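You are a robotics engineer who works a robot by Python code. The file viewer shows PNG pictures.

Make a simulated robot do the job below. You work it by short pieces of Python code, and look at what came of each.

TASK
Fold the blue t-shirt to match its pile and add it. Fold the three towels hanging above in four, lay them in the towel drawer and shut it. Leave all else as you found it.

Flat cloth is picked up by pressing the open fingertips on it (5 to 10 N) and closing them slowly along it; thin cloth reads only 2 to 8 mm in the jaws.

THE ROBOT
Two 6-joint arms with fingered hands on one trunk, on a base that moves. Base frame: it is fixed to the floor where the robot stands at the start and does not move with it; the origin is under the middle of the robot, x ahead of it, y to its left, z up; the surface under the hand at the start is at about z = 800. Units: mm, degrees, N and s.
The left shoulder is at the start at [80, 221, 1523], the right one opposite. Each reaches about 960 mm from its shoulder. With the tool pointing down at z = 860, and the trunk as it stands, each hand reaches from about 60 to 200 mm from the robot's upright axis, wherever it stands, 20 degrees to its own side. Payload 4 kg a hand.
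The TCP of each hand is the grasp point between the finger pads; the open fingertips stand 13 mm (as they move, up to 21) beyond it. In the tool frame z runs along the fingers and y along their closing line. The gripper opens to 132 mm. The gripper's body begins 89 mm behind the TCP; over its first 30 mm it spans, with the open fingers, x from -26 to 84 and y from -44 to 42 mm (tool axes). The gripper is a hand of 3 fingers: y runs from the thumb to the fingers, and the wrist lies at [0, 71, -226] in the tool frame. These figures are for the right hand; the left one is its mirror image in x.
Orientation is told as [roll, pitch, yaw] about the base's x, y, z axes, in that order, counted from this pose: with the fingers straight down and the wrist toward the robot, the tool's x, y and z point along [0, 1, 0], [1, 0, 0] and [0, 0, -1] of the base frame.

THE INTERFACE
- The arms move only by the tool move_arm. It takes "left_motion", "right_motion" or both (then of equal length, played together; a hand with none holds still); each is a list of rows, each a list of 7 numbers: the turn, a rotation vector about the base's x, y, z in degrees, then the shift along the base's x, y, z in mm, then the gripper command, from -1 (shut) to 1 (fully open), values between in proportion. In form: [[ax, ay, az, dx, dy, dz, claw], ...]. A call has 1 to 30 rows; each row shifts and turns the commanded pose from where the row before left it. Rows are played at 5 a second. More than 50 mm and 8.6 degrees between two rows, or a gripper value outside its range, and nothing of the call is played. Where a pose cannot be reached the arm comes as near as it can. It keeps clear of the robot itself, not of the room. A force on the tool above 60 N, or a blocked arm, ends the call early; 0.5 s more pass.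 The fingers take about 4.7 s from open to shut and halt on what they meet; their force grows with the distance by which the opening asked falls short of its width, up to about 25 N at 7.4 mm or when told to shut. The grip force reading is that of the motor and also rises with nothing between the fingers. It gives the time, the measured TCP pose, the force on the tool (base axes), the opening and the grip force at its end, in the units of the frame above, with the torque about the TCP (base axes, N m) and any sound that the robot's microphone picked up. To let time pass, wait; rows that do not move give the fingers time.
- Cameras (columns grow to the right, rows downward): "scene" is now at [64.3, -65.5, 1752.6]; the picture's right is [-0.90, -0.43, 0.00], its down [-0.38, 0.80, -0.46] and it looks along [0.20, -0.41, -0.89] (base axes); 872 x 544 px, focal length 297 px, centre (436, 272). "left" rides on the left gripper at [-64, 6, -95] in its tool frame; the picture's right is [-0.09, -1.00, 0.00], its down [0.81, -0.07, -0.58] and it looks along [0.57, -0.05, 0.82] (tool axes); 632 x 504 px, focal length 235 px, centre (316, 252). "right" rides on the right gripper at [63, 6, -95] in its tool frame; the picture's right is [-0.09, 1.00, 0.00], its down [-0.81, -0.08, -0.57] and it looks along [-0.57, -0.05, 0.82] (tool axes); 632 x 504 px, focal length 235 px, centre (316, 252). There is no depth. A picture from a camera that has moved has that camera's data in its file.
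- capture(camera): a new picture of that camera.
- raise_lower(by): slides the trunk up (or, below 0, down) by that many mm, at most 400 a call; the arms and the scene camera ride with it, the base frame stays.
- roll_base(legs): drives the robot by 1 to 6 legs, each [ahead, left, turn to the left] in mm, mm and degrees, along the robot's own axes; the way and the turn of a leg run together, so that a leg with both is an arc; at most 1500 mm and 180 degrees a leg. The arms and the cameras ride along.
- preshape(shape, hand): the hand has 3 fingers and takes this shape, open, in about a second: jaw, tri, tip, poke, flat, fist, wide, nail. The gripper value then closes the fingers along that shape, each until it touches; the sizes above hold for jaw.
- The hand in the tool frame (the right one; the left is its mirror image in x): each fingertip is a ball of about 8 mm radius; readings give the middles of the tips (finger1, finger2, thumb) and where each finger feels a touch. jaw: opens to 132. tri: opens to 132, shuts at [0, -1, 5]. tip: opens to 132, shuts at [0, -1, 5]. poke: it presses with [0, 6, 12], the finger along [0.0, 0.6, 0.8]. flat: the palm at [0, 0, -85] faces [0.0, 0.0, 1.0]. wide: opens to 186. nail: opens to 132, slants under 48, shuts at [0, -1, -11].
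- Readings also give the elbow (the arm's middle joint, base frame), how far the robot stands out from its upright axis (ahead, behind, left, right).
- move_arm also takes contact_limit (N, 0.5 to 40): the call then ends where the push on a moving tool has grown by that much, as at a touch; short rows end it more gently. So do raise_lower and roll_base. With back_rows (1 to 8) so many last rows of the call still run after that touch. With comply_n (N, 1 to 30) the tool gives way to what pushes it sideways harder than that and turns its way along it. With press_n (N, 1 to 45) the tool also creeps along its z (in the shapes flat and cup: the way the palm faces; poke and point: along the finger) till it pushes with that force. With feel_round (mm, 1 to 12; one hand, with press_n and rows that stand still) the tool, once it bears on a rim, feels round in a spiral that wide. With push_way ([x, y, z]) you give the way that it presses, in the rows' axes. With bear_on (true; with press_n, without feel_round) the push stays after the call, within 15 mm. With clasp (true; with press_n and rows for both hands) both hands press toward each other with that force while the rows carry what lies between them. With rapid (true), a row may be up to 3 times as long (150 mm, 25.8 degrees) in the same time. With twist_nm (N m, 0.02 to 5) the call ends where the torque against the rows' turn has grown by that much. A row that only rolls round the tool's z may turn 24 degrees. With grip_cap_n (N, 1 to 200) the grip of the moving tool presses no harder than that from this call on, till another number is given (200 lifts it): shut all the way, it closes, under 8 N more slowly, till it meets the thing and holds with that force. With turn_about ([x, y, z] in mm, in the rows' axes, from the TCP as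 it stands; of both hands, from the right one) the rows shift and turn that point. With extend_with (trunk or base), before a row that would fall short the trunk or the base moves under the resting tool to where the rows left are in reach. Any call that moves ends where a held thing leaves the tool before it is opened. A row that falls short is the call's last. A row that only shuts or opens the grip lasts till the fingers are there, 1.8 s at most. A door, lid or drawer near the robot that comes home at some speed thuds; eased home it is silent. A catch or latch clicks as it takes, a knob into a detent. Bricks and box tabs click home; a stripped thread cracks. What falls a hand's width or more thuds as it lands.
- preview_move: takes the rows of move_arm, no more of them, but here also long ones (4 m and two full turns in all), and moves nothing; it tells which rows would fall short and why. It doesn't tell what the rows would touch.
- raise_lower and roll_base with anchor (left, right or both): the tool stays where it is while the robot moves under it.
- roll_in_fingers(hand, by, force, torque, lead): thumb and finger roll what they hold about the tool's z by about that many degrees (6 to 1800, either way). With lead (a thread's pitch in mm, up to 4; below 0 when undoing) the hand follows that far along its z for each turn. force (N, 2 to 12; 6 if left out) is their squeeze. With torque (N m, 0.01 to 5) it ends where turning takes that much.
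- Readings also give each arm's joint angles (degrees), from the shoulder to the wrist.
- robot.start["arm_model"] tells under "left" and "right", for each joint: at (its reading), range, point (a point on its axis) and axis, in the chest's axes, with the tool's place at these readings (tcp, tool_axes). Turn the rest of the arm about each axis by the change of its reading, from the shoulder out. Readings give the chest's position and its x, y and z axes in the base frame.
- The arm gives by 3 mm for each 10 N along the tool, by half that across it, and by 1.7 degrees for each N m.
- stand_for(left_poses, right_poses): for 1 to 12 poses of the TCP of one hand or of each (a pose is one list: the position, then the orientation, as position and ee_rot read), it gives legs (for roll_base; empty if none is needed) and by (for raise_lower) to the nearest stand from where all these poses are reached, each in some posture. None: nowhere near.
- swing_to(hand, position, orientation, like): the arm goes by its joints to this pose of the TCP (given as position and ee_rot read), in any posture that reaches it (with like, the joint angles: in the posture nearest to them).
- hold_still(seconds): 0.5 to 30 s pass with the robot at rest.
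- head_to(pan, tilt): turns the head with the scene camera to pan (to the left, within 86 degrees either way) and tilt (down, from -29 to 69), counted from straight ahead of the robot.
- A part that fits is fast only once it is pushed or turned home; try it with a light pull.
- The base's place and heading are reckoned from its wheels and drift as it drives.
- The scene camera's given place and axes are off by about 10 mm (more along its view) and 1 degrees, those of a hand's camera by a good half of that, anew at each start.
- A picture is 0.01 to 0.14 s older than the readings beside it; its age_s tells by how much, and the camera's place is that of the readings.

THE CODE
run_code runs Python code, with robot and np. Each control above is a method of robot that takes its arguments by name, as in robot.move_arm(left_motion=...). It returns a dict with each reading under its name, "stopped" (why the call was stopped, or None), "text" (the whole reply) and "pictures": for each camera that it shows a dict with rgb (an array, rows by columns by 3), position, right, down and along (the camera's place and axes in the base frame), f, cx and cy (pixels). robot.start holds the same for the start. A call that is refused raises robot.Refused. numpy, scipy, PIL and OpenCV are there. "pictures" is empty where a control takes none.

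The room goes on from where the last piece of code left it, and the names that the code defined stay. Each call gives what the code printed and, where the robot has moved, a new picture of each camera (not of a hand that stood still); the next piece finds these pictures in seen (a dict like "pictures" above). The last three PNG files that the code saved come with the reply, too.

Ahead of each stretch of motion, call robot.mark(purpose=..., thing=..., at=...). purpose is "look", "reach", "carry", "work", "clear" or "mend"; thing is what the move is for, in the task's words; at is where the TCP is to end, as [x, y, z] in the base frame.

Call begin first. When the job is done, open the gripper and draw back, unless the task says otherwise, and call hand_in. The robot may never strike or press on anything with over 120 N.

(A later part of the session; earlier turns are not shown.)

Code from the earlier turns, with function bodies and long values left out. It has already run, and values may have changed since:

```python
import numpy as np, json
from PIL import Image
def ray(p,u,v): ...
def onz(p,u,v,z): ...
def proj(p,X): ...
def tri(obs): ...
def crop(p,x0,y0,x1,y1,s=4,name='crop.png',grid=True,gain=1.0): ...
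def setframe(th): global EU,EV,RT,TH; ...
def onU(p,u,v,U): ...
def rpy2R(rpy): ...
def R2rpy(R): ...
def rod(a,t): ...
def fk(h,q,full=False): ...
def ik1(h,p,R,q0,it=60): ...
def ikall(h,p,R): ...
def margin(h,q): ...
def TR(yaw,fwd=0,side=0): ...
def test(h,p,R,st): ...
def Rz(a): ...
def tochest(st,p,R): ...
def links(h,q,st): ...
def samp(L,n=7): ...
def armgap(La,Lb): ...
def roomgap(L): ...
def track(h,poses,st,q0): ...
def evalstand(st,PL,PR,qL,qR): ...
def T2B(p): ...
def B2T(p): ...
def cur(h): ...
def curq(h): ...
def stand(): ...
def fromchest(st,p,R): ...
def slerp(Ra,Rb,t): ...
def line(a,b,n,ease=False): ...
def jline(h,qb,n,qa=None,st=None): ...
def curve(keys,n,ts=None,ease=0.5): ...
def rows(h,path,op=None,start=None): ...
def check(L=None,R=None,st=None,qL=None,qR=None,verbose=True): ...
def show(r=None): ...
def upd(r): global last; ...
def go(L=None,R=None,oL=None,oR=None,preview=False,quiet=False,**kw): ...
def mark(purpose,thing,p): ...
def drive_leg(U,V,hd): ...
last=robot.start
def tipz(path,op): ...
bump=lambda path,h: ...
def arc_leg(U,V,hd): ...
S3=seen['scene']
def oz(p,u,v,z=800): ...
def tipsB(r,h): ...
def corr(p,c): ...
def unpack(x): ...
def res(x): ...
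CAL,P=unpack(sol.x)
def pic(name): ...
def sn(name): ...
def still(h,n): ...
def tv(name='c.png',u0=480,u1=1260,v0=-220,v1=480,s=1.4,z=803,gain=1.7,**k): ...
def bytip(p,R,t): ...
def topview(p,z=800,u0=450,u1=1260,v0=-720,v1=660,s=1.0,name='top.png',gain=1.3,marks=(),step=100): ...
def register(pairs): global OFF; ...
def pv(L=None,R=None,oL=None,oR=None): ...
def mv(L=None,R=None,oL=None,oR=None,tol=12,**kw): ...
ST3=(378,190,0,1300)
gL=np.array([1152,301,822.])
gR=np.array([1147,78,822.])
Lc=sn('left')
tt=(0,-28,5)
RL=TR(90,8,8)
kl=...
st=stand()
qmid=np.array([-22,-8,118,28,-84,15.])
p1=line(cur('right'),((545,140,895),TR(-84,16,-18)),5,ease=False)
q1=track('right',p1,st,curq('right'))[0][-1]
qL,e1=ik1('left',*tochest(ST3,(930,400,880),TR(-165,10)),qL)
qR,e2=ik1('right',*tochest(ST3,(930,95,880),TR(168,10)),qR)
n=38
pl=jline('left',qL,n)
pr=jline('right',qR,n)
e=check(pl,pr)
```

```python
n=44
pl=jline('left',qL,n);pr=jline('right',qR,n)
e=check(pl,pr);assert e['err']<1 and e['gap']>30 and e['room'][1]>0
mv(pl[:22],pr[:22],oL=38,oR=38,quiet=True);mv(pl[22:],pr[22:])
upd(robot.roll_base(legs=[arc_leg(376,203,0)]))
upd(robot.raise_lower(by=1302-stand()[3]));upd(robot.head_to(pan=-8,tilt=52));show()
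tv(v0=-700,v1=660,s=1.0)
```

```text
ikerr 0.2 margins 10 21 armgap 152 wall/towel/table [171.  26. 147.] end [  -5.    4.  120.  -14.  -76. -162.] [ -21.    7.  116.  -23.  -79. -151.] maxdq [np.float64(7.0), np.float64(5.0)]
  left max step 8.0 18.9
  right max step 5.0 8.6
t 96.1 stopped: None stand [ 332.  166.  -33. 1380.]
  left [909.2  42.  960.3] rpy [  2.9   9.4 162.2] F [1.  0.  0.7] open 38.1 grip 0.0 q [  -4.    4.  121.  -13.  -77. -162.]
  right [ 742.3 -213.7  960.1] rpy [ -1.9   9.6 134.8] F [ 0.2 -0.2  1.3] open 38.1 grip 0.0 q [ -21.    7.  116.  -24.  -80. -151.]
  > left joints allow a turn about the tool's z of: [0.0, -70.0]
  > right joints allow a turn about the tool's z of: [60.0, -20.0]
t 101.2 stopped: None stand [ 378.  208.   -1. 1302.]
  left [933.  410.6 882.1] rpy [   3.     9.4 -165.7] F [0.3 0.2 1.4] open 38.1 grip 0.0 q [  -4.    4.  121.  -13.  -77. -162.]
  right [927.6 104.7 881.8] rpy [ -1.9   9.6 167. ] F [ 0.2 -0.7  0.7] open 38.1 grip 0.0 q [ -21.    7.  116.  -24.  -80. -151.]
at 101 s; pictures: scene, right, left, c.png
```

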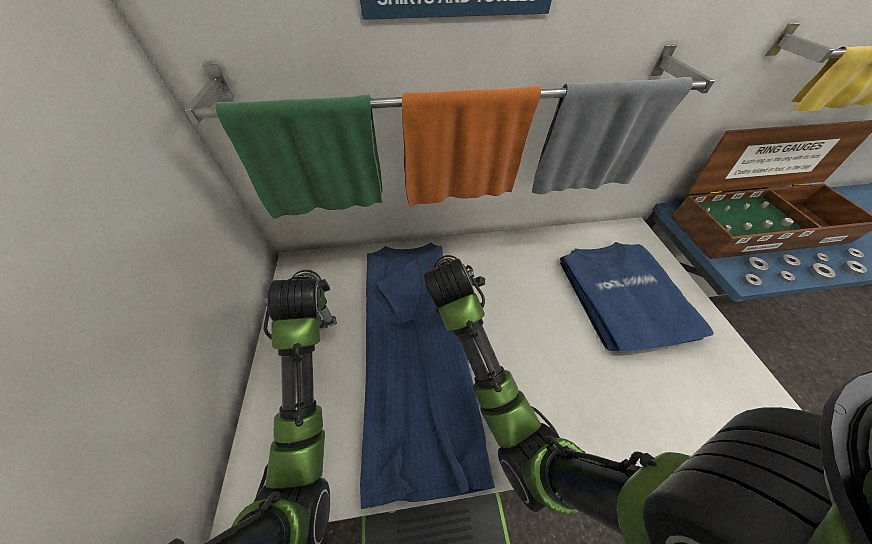

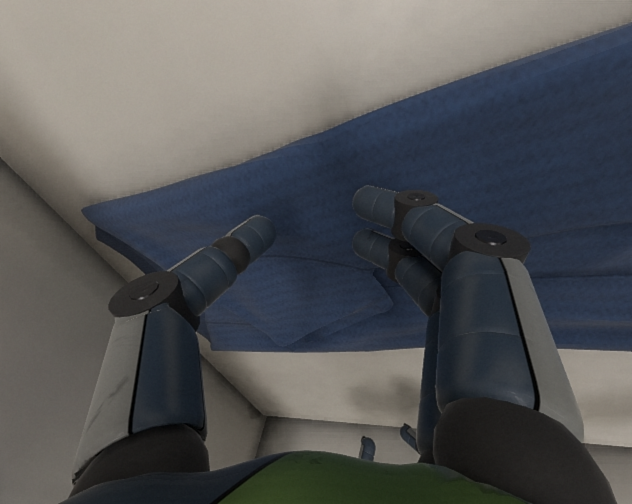

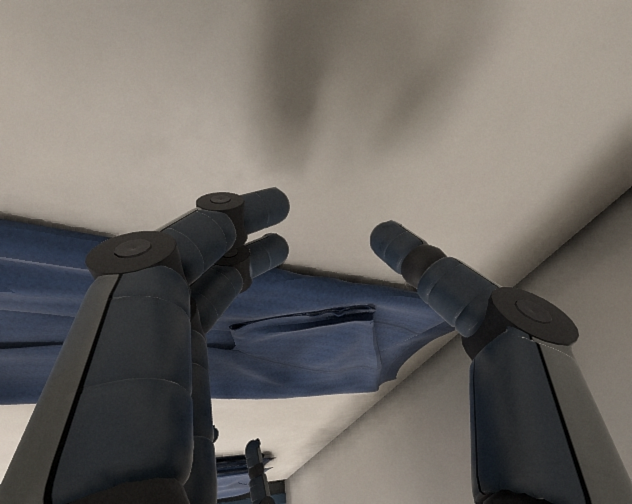

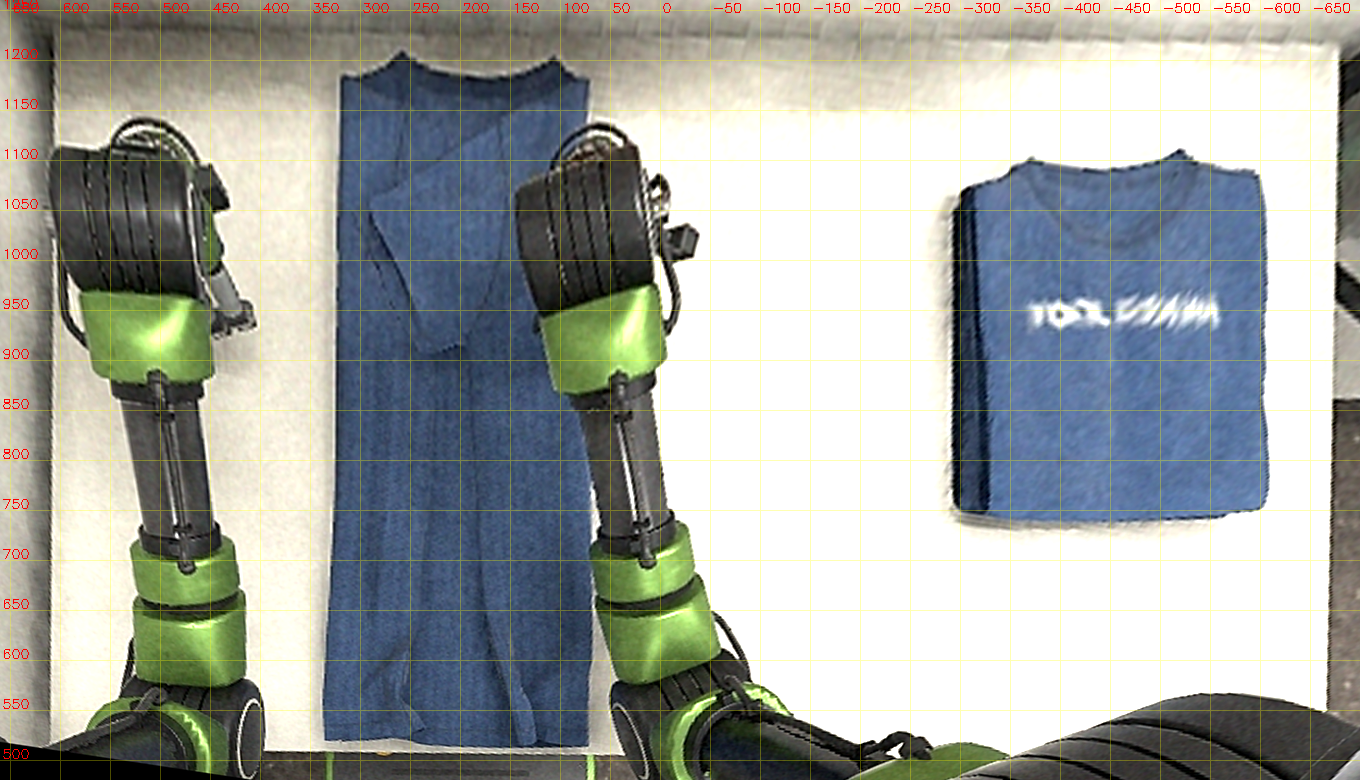

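```python
S6=sn('scene');L6=sn('left');R6=sn('right')
register([((1208,257),(1208,271)),((1203,106),(1206,120)),((520,336),(518,340)),((513,70),(514,75)),(oz(S6,642,217),(1233,-676)),(oz(S6,277,253),(1227,622))])
print('stand',np.round(stand()))
print('R cam: corner R',oz(R6,82,210,806),'corner L',oz(R6,212,350,805),'collar tip R',oz(R6,95,237,802),'edge',oz(R6,240,165,806),oz(R6,630,22,806))
print('L cam: corner R',oz(L6,377,391,805),'edge',oz(L6,0,213,804),oz(L6,400,284,804))
print('scene', oz(S6,366.5,253,805),oz(S6,442,246,805))
for n,a,b in [('green BL',(329,198),(274,219)),('green BR',(421,191),(380,203)),('or BL',(446.3,197),(408,207)),('or BR',(541,188),(513,191)),('grey BL',(559,191),(532,192)),('grey BR',(653,186),(629,182))]:
    o1,d1=ray(corr(S3,CAL['scene']),*a);R20=Rz(-20);o1=R20.T@o1;d1=R20.T@d1
    o2,d2=ray(S6,*b);o2=B2T(o2);d2=RT.T@d2
    A=sum(np.eye(3)-np.outer(d,d) for d in (d1,d2));bb=sum((np.eye(3)-np.outer(d,d))@o for o,d in ((o1,d1),(o2,d2)));print(n,np.linalg.solve(A,bb).round())
topview(S6,z=805,u0=1000,u1=1260,v0=40,v1=380,s=3,name='a.png',gain=1.9,step=25)
```

```text
frame -19.07 [-0.4 -8.2  0. ] res [[-0.0, -2.0], [-1.0, -2.0], [1.0, -1.0], [1.0, -2.0], [-2.0, 2.0], [1.0, 5.0]]
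stand [ 379.  210.   -0. 1302.]
R cam: corner R [1180.5   83.2  806. ] corner L [1186.2  334.7  805. ] collar tip R [1204.2  114.2  802. ] edge [993.9  85.6 806. ] [776.6  75.5 806. ]
L cam: corner R [1197.5   62.8  805. ] edge [749.9 334.9 804. ] [1068.6  333.7  804. ]
scene [1183.1  332.5  805. ] [1180.8   81.4  805. ]
green BL [1076.  497. 1069.]
green BR [1082.  250. 1083.]
or BL [1026.  186. 1109.]
or BR [1130.  -98. 1046.]
grey BL [1049. -108. 1102.]
grey BR [1107. -407. 1062.]
at 101 s; pictures: a.png
```

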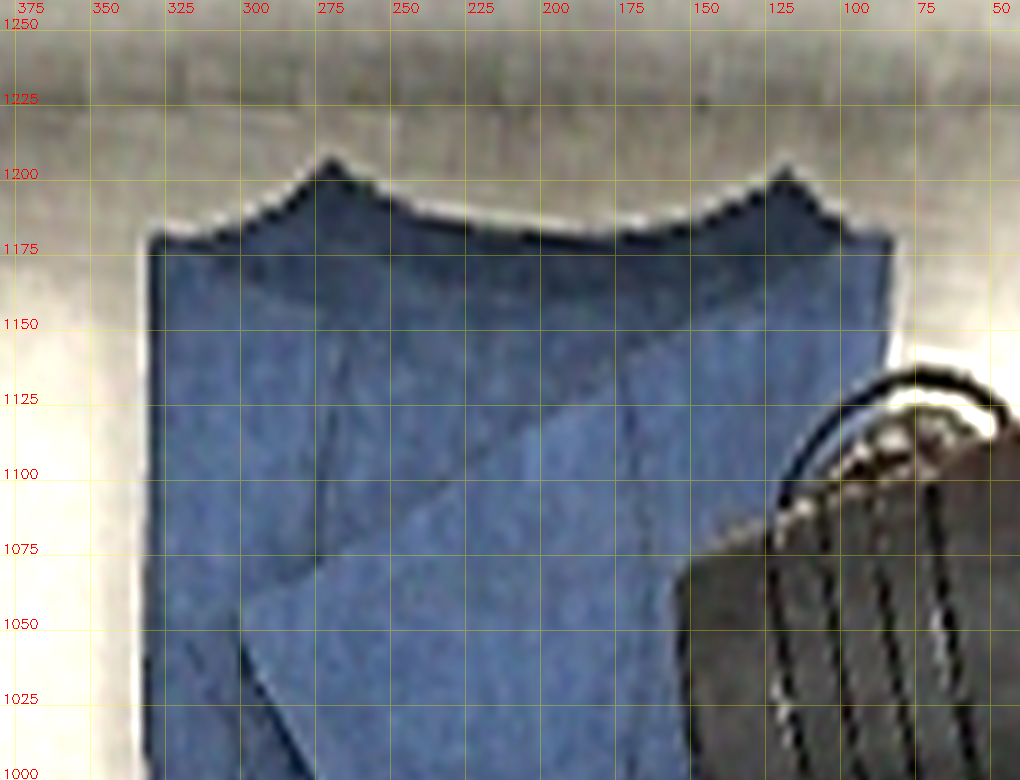

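```python
gL=np.array([1143,311,822.]);gR=np.array([1143,104,822.])
pl=curve([cur('left'),((1060,335,850),TR(-171,10)),(gL+[-6,1,14],TR(-174,4)),(gL,TR(-174,0))],15)
pr=curve([cur('right'),((1060,104,850),TR(171,10)),(gR+[-6,0,14],TR(174,4)),(gR,TR(174,0))],15)
e=check(pl,pr);assert e['err']<1 and e['gap']>30
mv(pl,pr,oL=44,oR=44)
mv(still('left',5),still('right',5),press_n=7,push_way=[0,0,-1])
```

```text
ikerr 0.2 margins 10 12 armgap 96 wall/towel/table [121. -34.  70.] end [ -12.   43.   51.  -14.  -57. -159.] [ -11.   43.   51.  -13.  -57. -159.] maxdq [np.float64(8.0), np.float64(7.0)]
  left max step 2.2 23.6
  right max step 2.2 22.0
t 105.6 stopped: None stand [ 381.  209.   -0. 1302.]
  left [1142.9  311.4  821.7] rpy [  -0.1   -0.1 -174. ] F [ 0.1 -0.2  1.7] open 43.8 grip 0.0 q [ -11.   42.   54.  -13.  -58. -159.]
  right [1142.2  105.   822.1] rpy [  0.   0. 174.] F [ 0.  -0.3  0.7] open 43.5 grip 0.1 q [ -12.   42.   54.  -13.  -58. -159.]
  > left joints allow a turn about the tool's z of: [10.0, -50.0]
  > right joints allow a turn about the tool's z of: [50.0, -10.0]
t 107.6 stopped: None stand [ 380.  209.   -0. 1302.]
  left [1143.6  311.4  817.5] rpy [  -0.1   -0.2 -174. ] F [ 0.3 -0.2  5. ] open 44.1 grip 0.1 q [ -11.   43.   52.  -13.  -57. -159.]
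  right [1143.1  105.   817.9] rpy [  0.   -0.1 174.1] F [-0.1 -0.1  5.7] open 43.5 grip 0.2 q [ -12.   43.   52.  -13.  -57. -159.]
  > left_mean force: [-0.04, -0.32, 3.39]
  > right_mean force: [0.14, -0.05, 3.33]
  > left joints allow a turn about the tool's z of: [10.0, -50.0]
  > right joints allow a turn about the tool's z of: [50.0, -10.0]
at 108 s; pictures: scene, right, left
```

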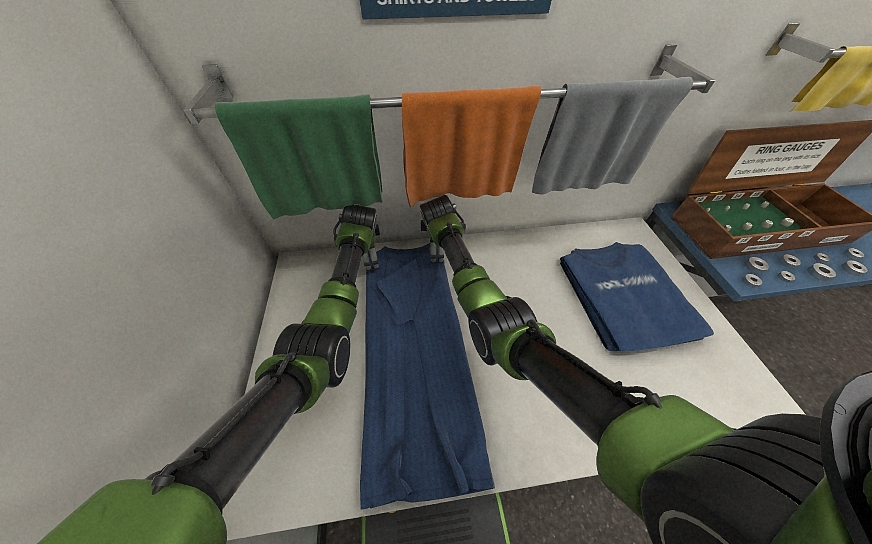

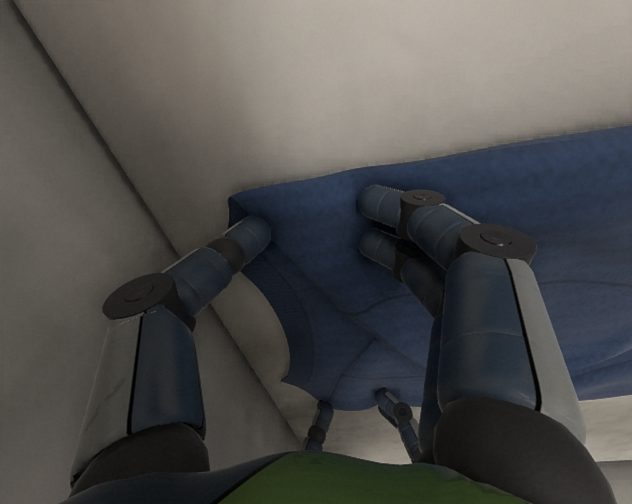

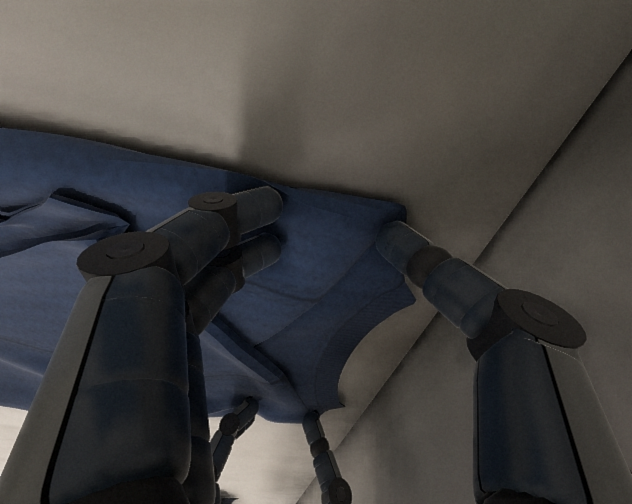

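```python
mark('work','blue t-shirt',gL)
go(still('left',4),still('right',4),oL=0,oR=0,press_n=7,push_way=[0,0,-1])
print(last['left_fingertips'],last['right_fingertips'])
tv(v0=-220,v1=480)
crop(pic('left'),200,140,460,440,3,'a.png',gain=2.6);crop(pic('right'),190,140,450,440,3,'b.png',gain=2.6)
```

```text
t 110.9 stopped: None stand [ 379.  209.   -0. 1302.]
  left [1143.8  311.   817.4] rpy [   0.    0. -174.] F [-0.9 -0.4  6.8] open 1.2 grip 25.0 q [ -11.   43.   52.  -13.  -57. -159.]
  right [1142.7  105.5  817. ] rpy [ -0.2   0.1 174.1] F [0.3 1.  6.2] open 9.0 grip 25.0 q [ -12.   43.   52.  -13.  -57. -159.]
  > left_mean force: [-0.3, -1.3, 6.28]
  > right_mean force: [-0.2, 1.07, 5.75]
  > left joints allow a turn about the tool's z of: [10.0, -50.0]
  > right joints allow a turn about the tool's z of: [50.0, -10.0]
[[-11.9, 10.5, 4.9], [11.6, 10.8, 4.8], [-0.1, -7.4, 3.7]] [[12.5, 13.1, 3.7], [-11.8, 11.1, 4.3], [-0.6, -5.7, 1.2]]
at 111 s; pictures: scene, right, left, c.png, a.png, b.png
```

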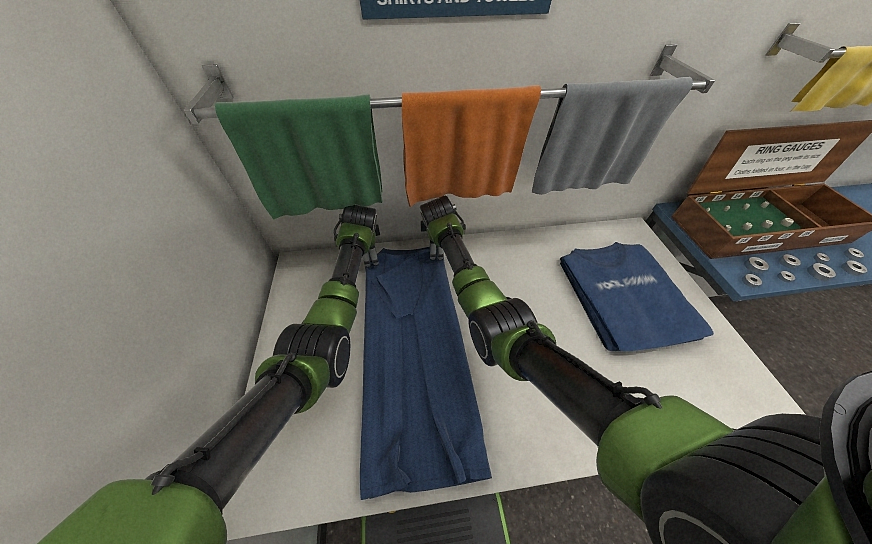

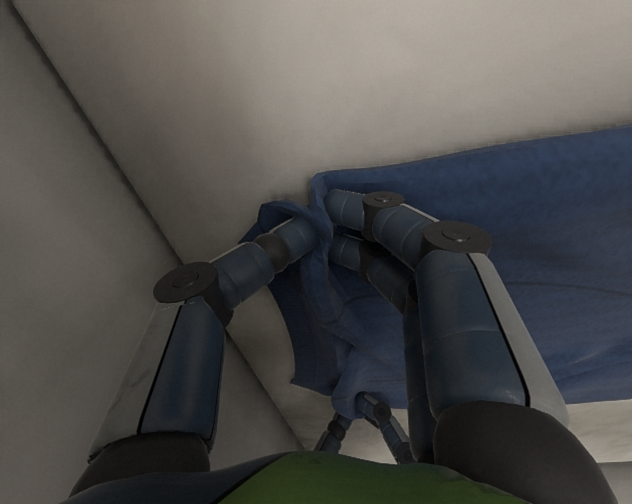

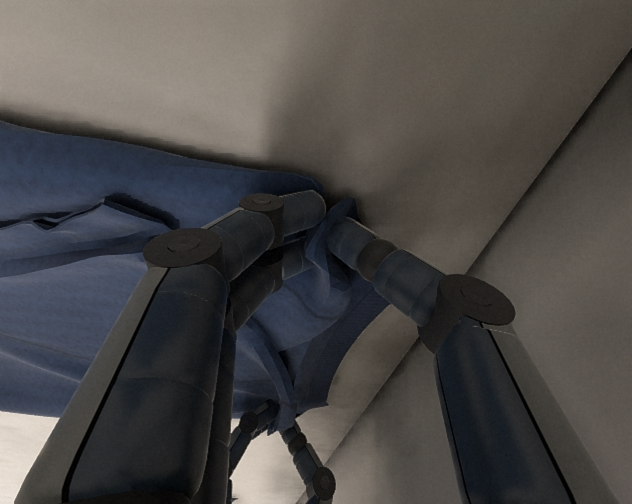

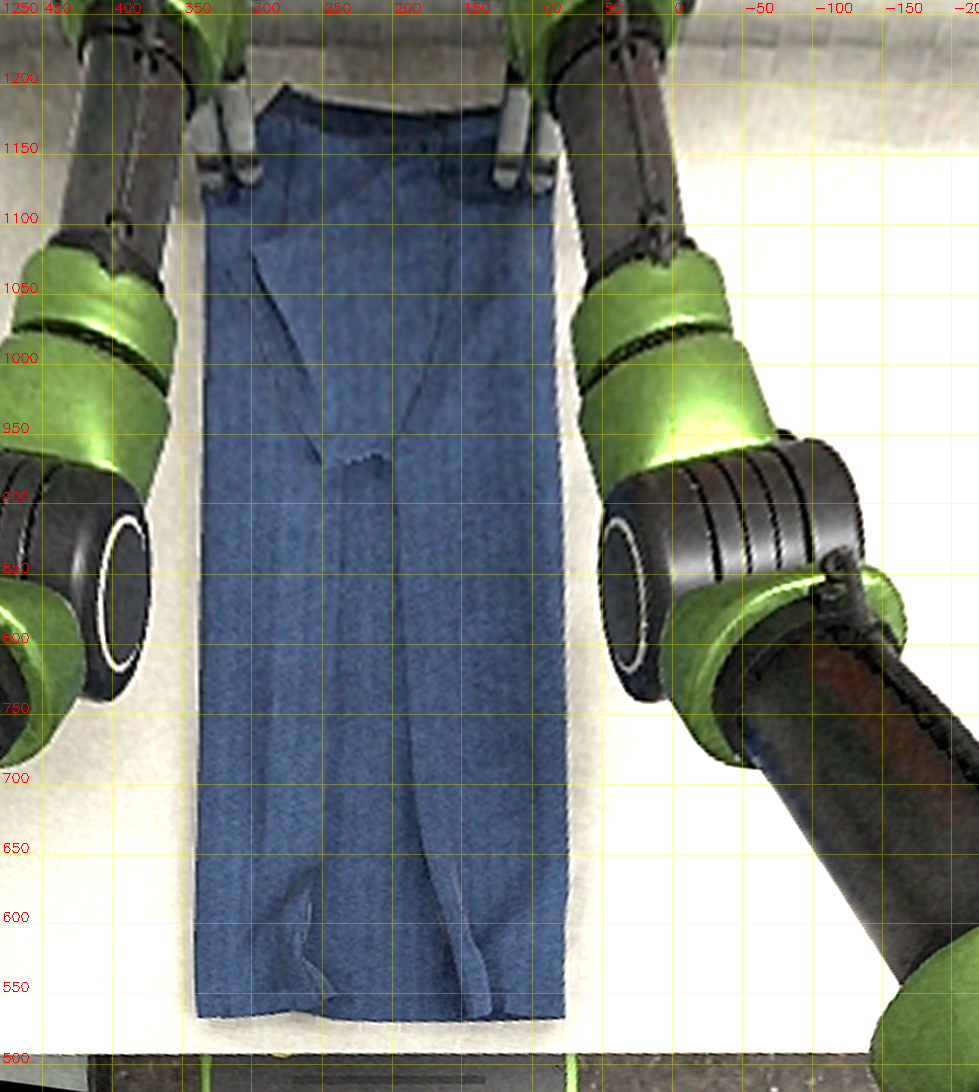

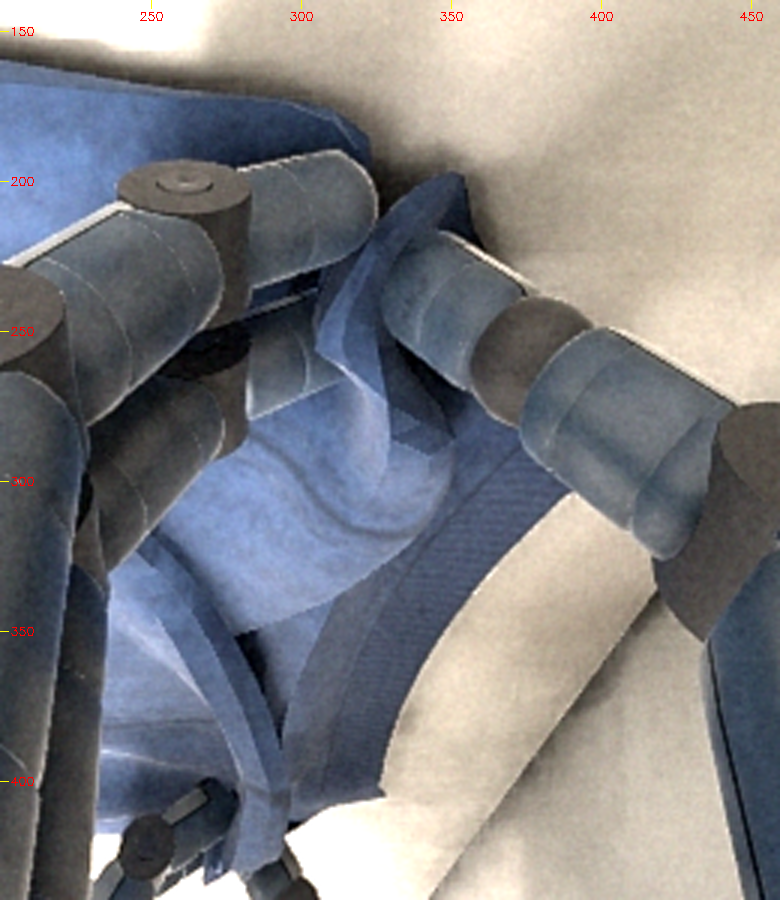

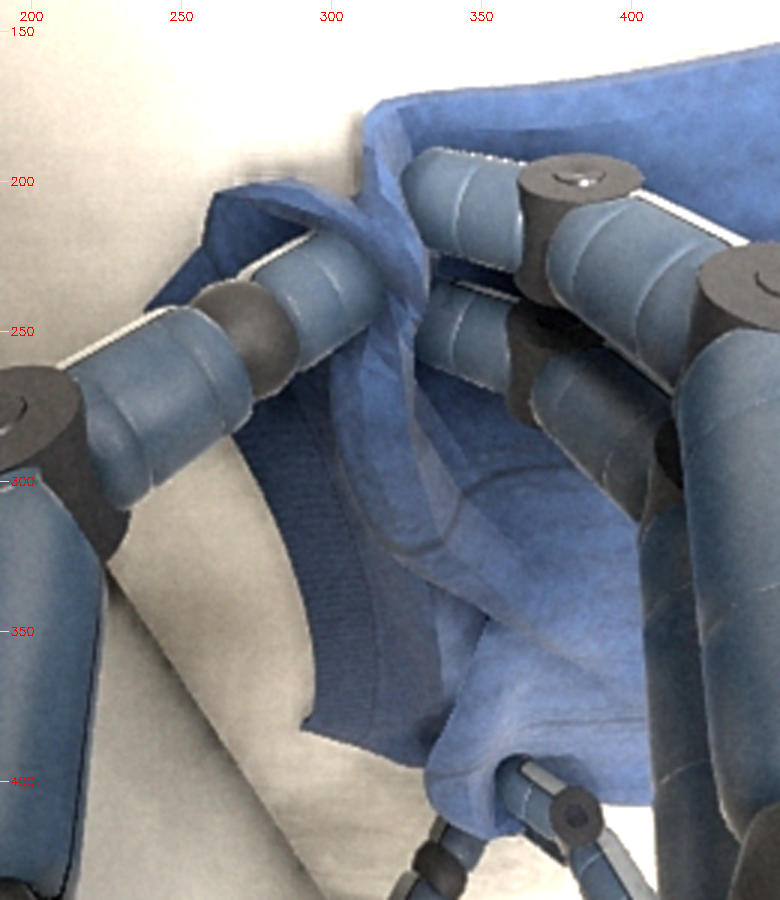

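```python
def both(keys,n,ts=None,ease=.4,vL=311,vR=105.5,yl=-174,yr=174):
    return curve([cur('left')]+[((u,vL,z),TR(yl,ln)) for u,z,ln in keys],n,ts=ts,ease=ease),curve([cur('right')]+[((u,vR,z),TR(yr,ln)) for u,z,ln in keys],n,ts=ts,ease=ease)
pl,pr=both([(1125,838,7),(1075,888,15),(985,972,20)],15,ts=[0,3,7,15])
e=check(pl,pr);assert e['err']<1
mark('work','blue t-shirt',(585,311,850))
mv(pl,pr)
S=pic('scene');Image.fromarray(S['rgb']).save('a.png')
```

```text
ikerr 0.2 margins 11 11 armgap 95 wall/towel/table [125. -27.  88.] end [ -18.   15.  119.  -20.  -77. -161.] [ -18.   15.  119.  -20.  -77. -161.] maxdq [np.float64(7.0), np.float64(7.0)]
  left max step 2.4 22.4
  right max step 2.4 22.4
t 114.5 stopped: None stand [ 380.  209.   -0. 1302.]
  left [983.9 311.1 968.2] rpy [   2.    19.8 -173.5] F [1.6 0.1 0.5] open 0.9 grip 24.8 q [ -18.   14.  120.  -20.  -77. -161.]
  right [984.8 104.6 968.3] rpy [ -2.3  19.7 173.5] F [ 1.6 -1.   1.2] open 7.8 grip 24.9 q [ -18.   14.  119.  -20.  -77. -161.]
  > left joints allow a turn about the tool's z of: [10.0, -70.0]
  > right joints allow a turn about the tool's z of: [70.0, -10.0]
at 115 s; pictures: scene, right, left, a.png
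```

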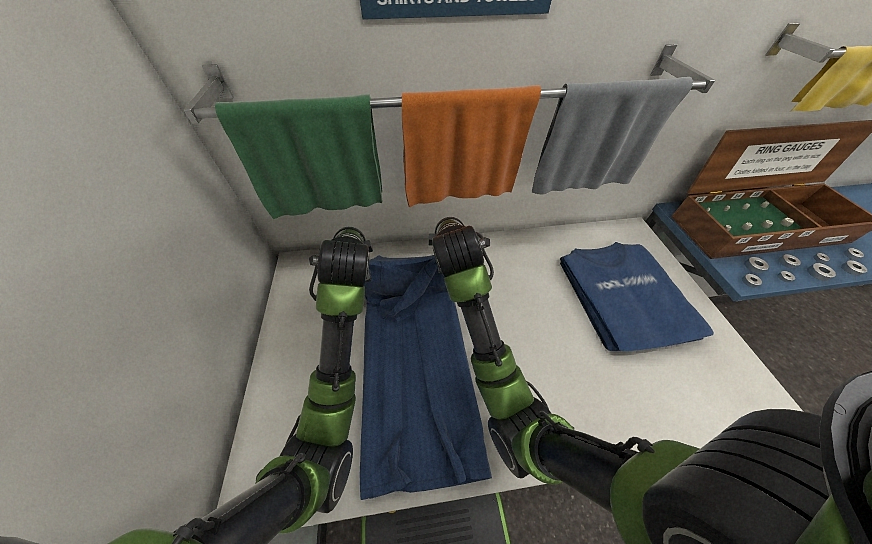

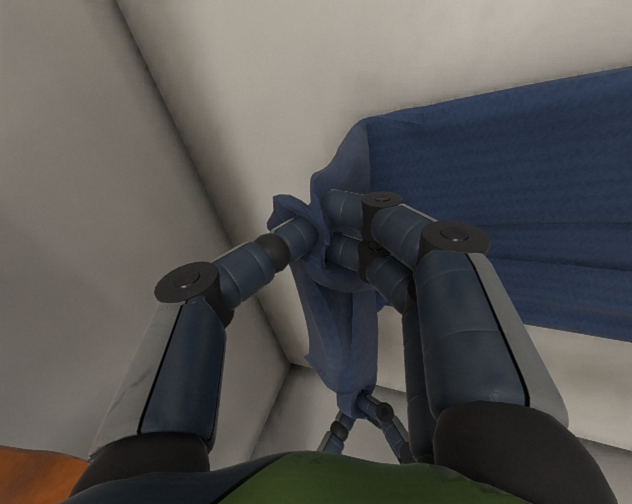

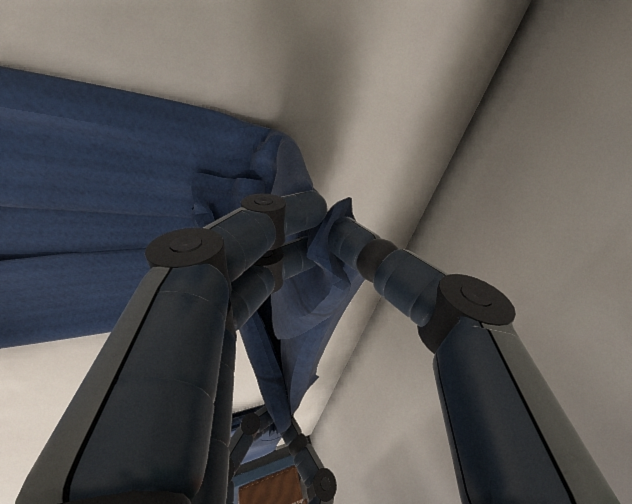

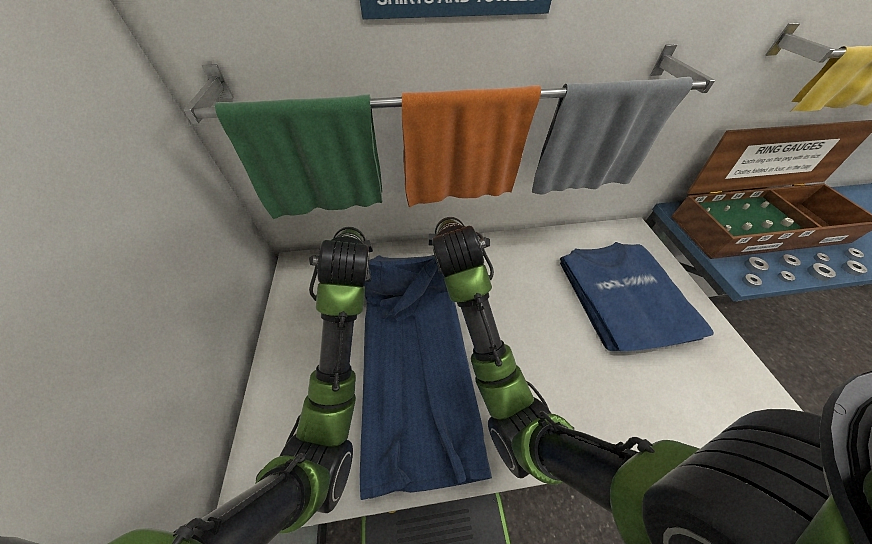

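```python
upd(robot.roll_base(legs=[[-262,0,0]],anchor='both'));show()
pl,pr=both([(910,1042,23),(857,1076,25),(800,1040,27),(690,940,30),(610,866,32),(586,850,32)],30,ts=[0,6,9.5,13,21,27.5,30],ease=.3)
e=check(pl,pr);assert e['err']<1
mv(pl,pr);tv(v0=-220,v1=480)
```

```text
t 120.7 stopped: None stand [ 120.  211.   -0. 1302.]
  left [985.2 311.9 968.2] rpy [   2.1   19.8 -173.5] F [ 0.7 -0.7  1.7] open 0.9 grip 24.4 q [ -11.   51.   56.  -18.  -49. -158.]
  right [985.4 105.4 968.1] rpy [ -2.2  19.6 173.4] F [ 0.4 -0.9  1.3] open 7.8 grip 25.0 q [ -11.   52.   55.  -18.  -49. -158.]
ikerr 0.2 margins 8 7 armgap 95 wall/towel/table [ 74.  85. 114.] end [ -32.  -20.  128.  -46.  -50. -130.] [ -30.  -20.  128.  -45.  -49. -132.] maxdq [np.float64(5.0), np.float64(5.0)]
  left max step 0.6 23.9
  right max step 0.6 23.9
t 127.7 stopped: None stand [ 116.  211.   -0. 1302.]
  left [585.6 310.4 851. ] rpy [   3.9   31.7 -173.1] F [ 2.5 -0.2  1.3] open 0.9 grip 25.5 q [ -31.  -20.  128.  -46.  -50. -131.]
  right [585.7 105.1 851.1] rpy [ -3.7  31.7 173.1] F [ 1.9 -0.8  2.4] open 7.8 grip 24.9 q [ -30.  -20.  128.  -44.  -49. -132.]
  > left joints allow a turn about the tool's z of: [20.0, -90.0]
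  > right joints allow a turn about the tool's z of: [90.0, -20.0]
at 128 s; pictures: scene, right, left, c.png
```

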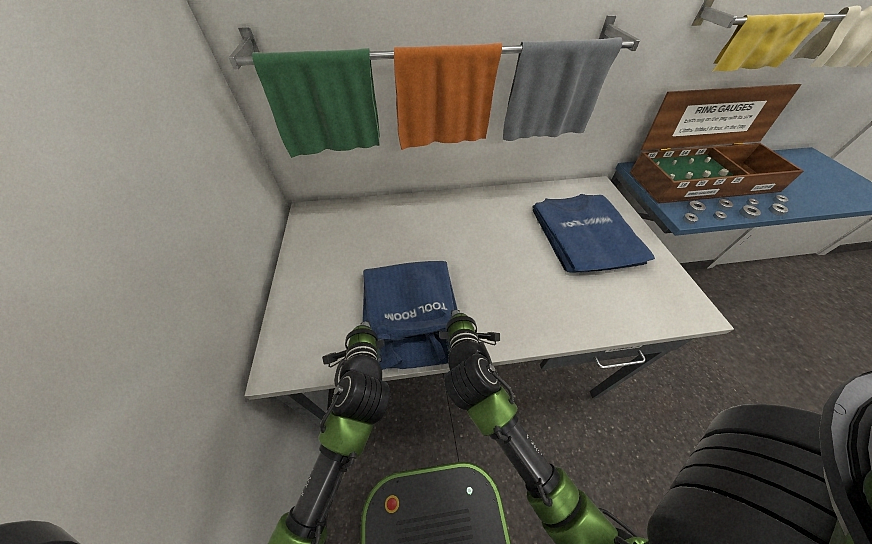

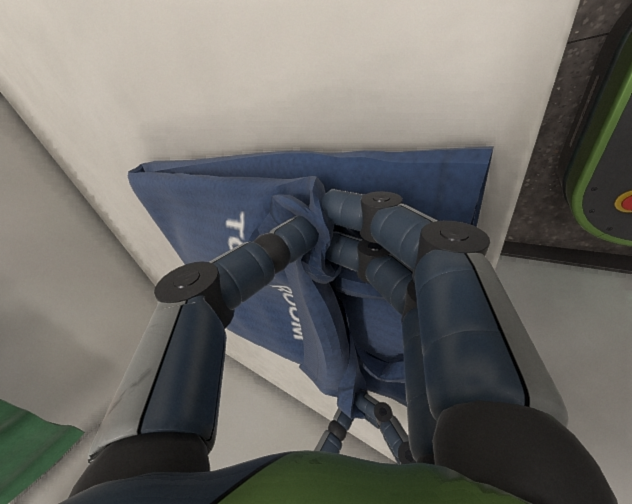

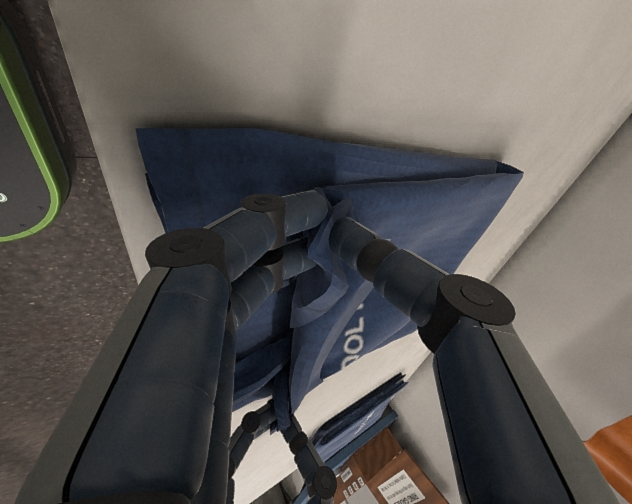

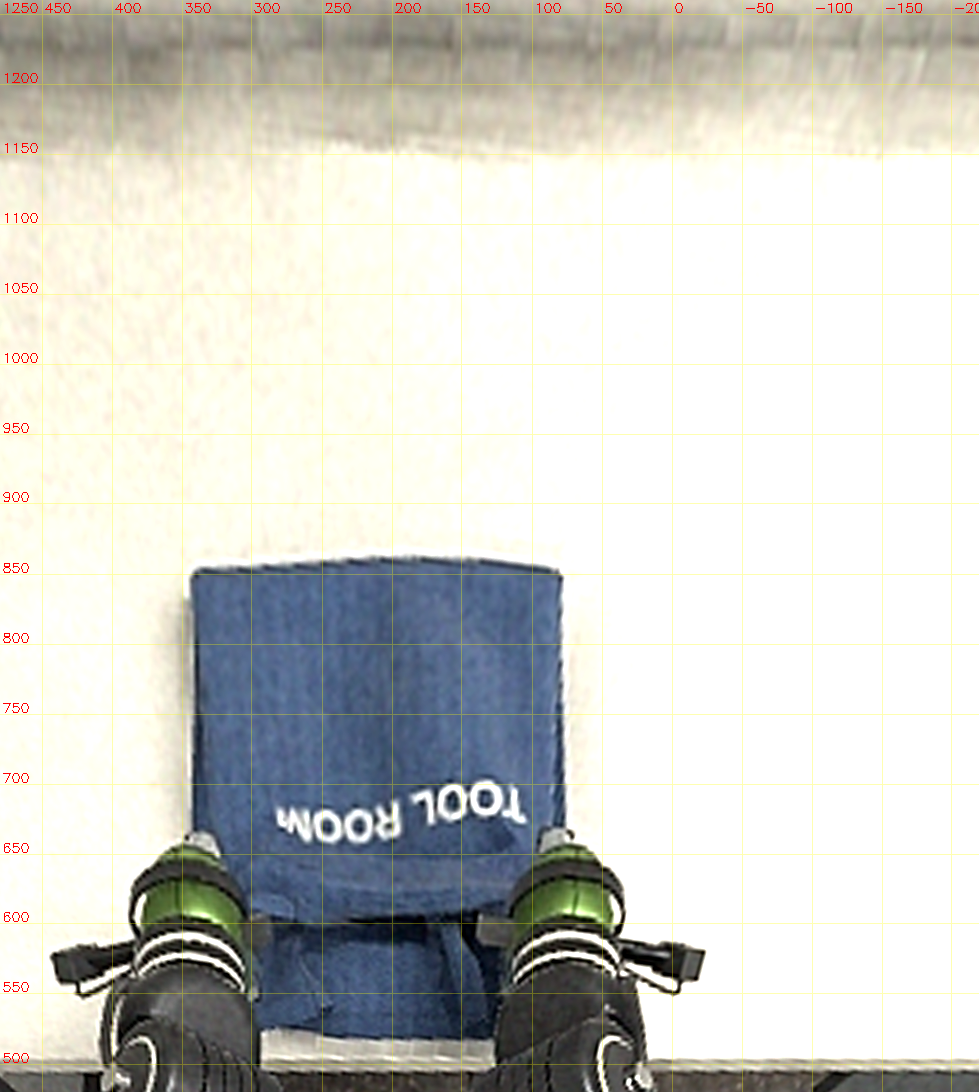

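```python
S7=sn('scene')
print(oz(S7,245,396),oz(S7,733,329),oz(S7,610,176),oz(S7,290,202))
crop(S7,340,245,490,385,7,'a.png',gain=1.8)
crop(sn('left'),120,110,530,440,3,'b.png',gain=2.0);crop(sn('right'),110,130,520,450,3,'c.png',gain=2.0)
```

```text
[505.9 616.8 800. ] [ 507.3 -661.8  800. ] [1230.1 -685.4  800. ] [1235.3  630.5  800. ]
at 128 s; pictures: a.png, b.png, c.png
```

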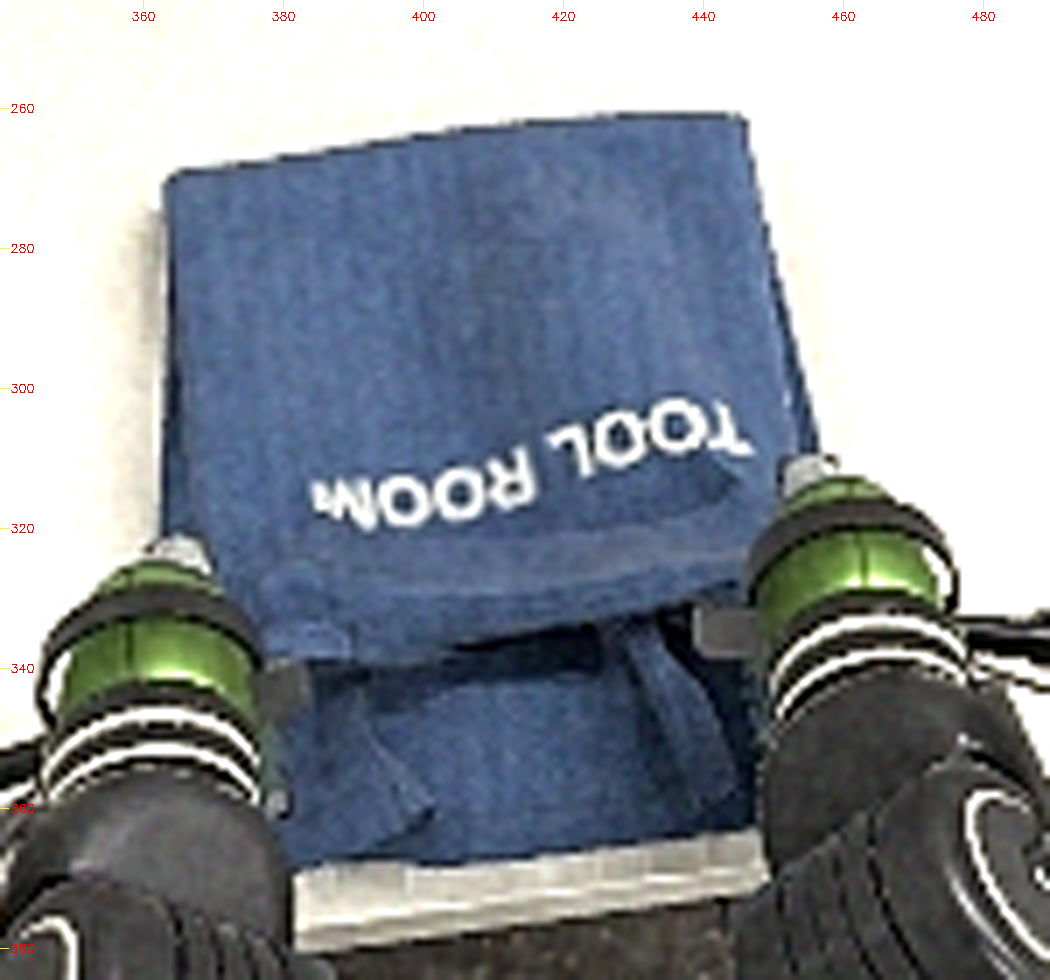

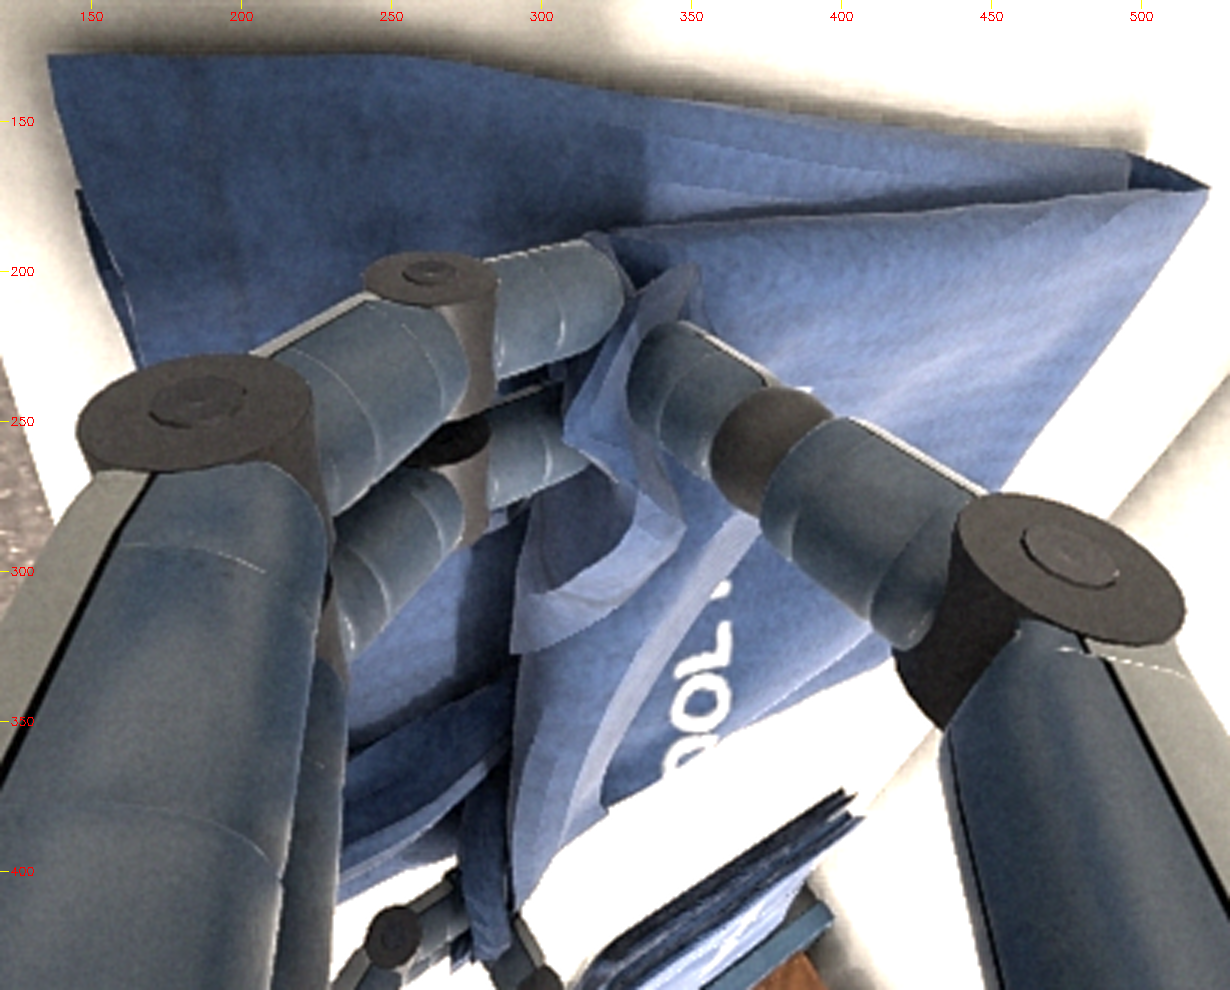

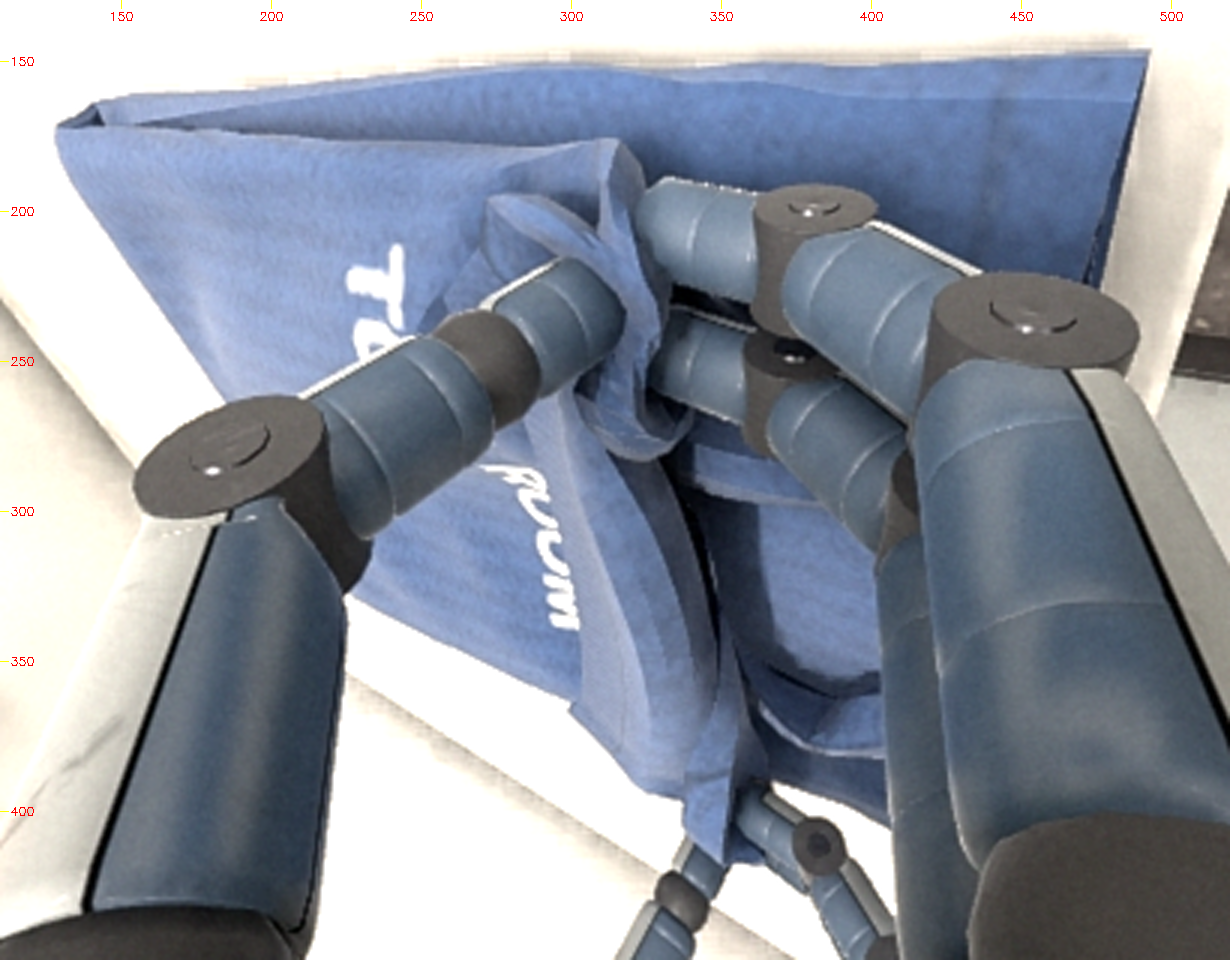

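```python
pl,pr=both([(584,848,32),(574,850,26)],7,ts=[0,3,7],ease=0)
o=list(np.linspace(14,50,6))+[50]
mark('clear','blue t-shirt',pl[-1][0])
mv(pl,pr,oL=o,oR=o)
crop(pic('scene'),340,245,490,385,7,'a.png',gain=1.8)
crop(pic('left'),120,110,530,440,3,'b.png',gain=2.0);crop(pic('right'),110,130,520,450,3,'c.png',gain=2.0)
```

```text
t 131.1 stopped: None stand [ 116.  211.   -0. 1302.]
  left [573.8 310.7 850.2] rpy [   2.7   26.  -173.2] F [1.5 1.5 1.6] open 49.8 grip 0.0 q [ -31.  -18.  130.  -40.  -57. -137.]
  right [573.  105.2 849.5] rpy [ -3.1  26.1 173.4] F [ 1.3 -1.8  2.2] open 49.2 grip 0.1 q [ -30.  -19.  130.  -38.  -55. -138.]
  > left joints allow a turn about the tool's z of: [20.0, -80.0]
  > right joints allow a turn about the tool's z of: [80.0, -20.0]
at 131 s; pictures: scene, right, left, a.png, b.png, c.png
```

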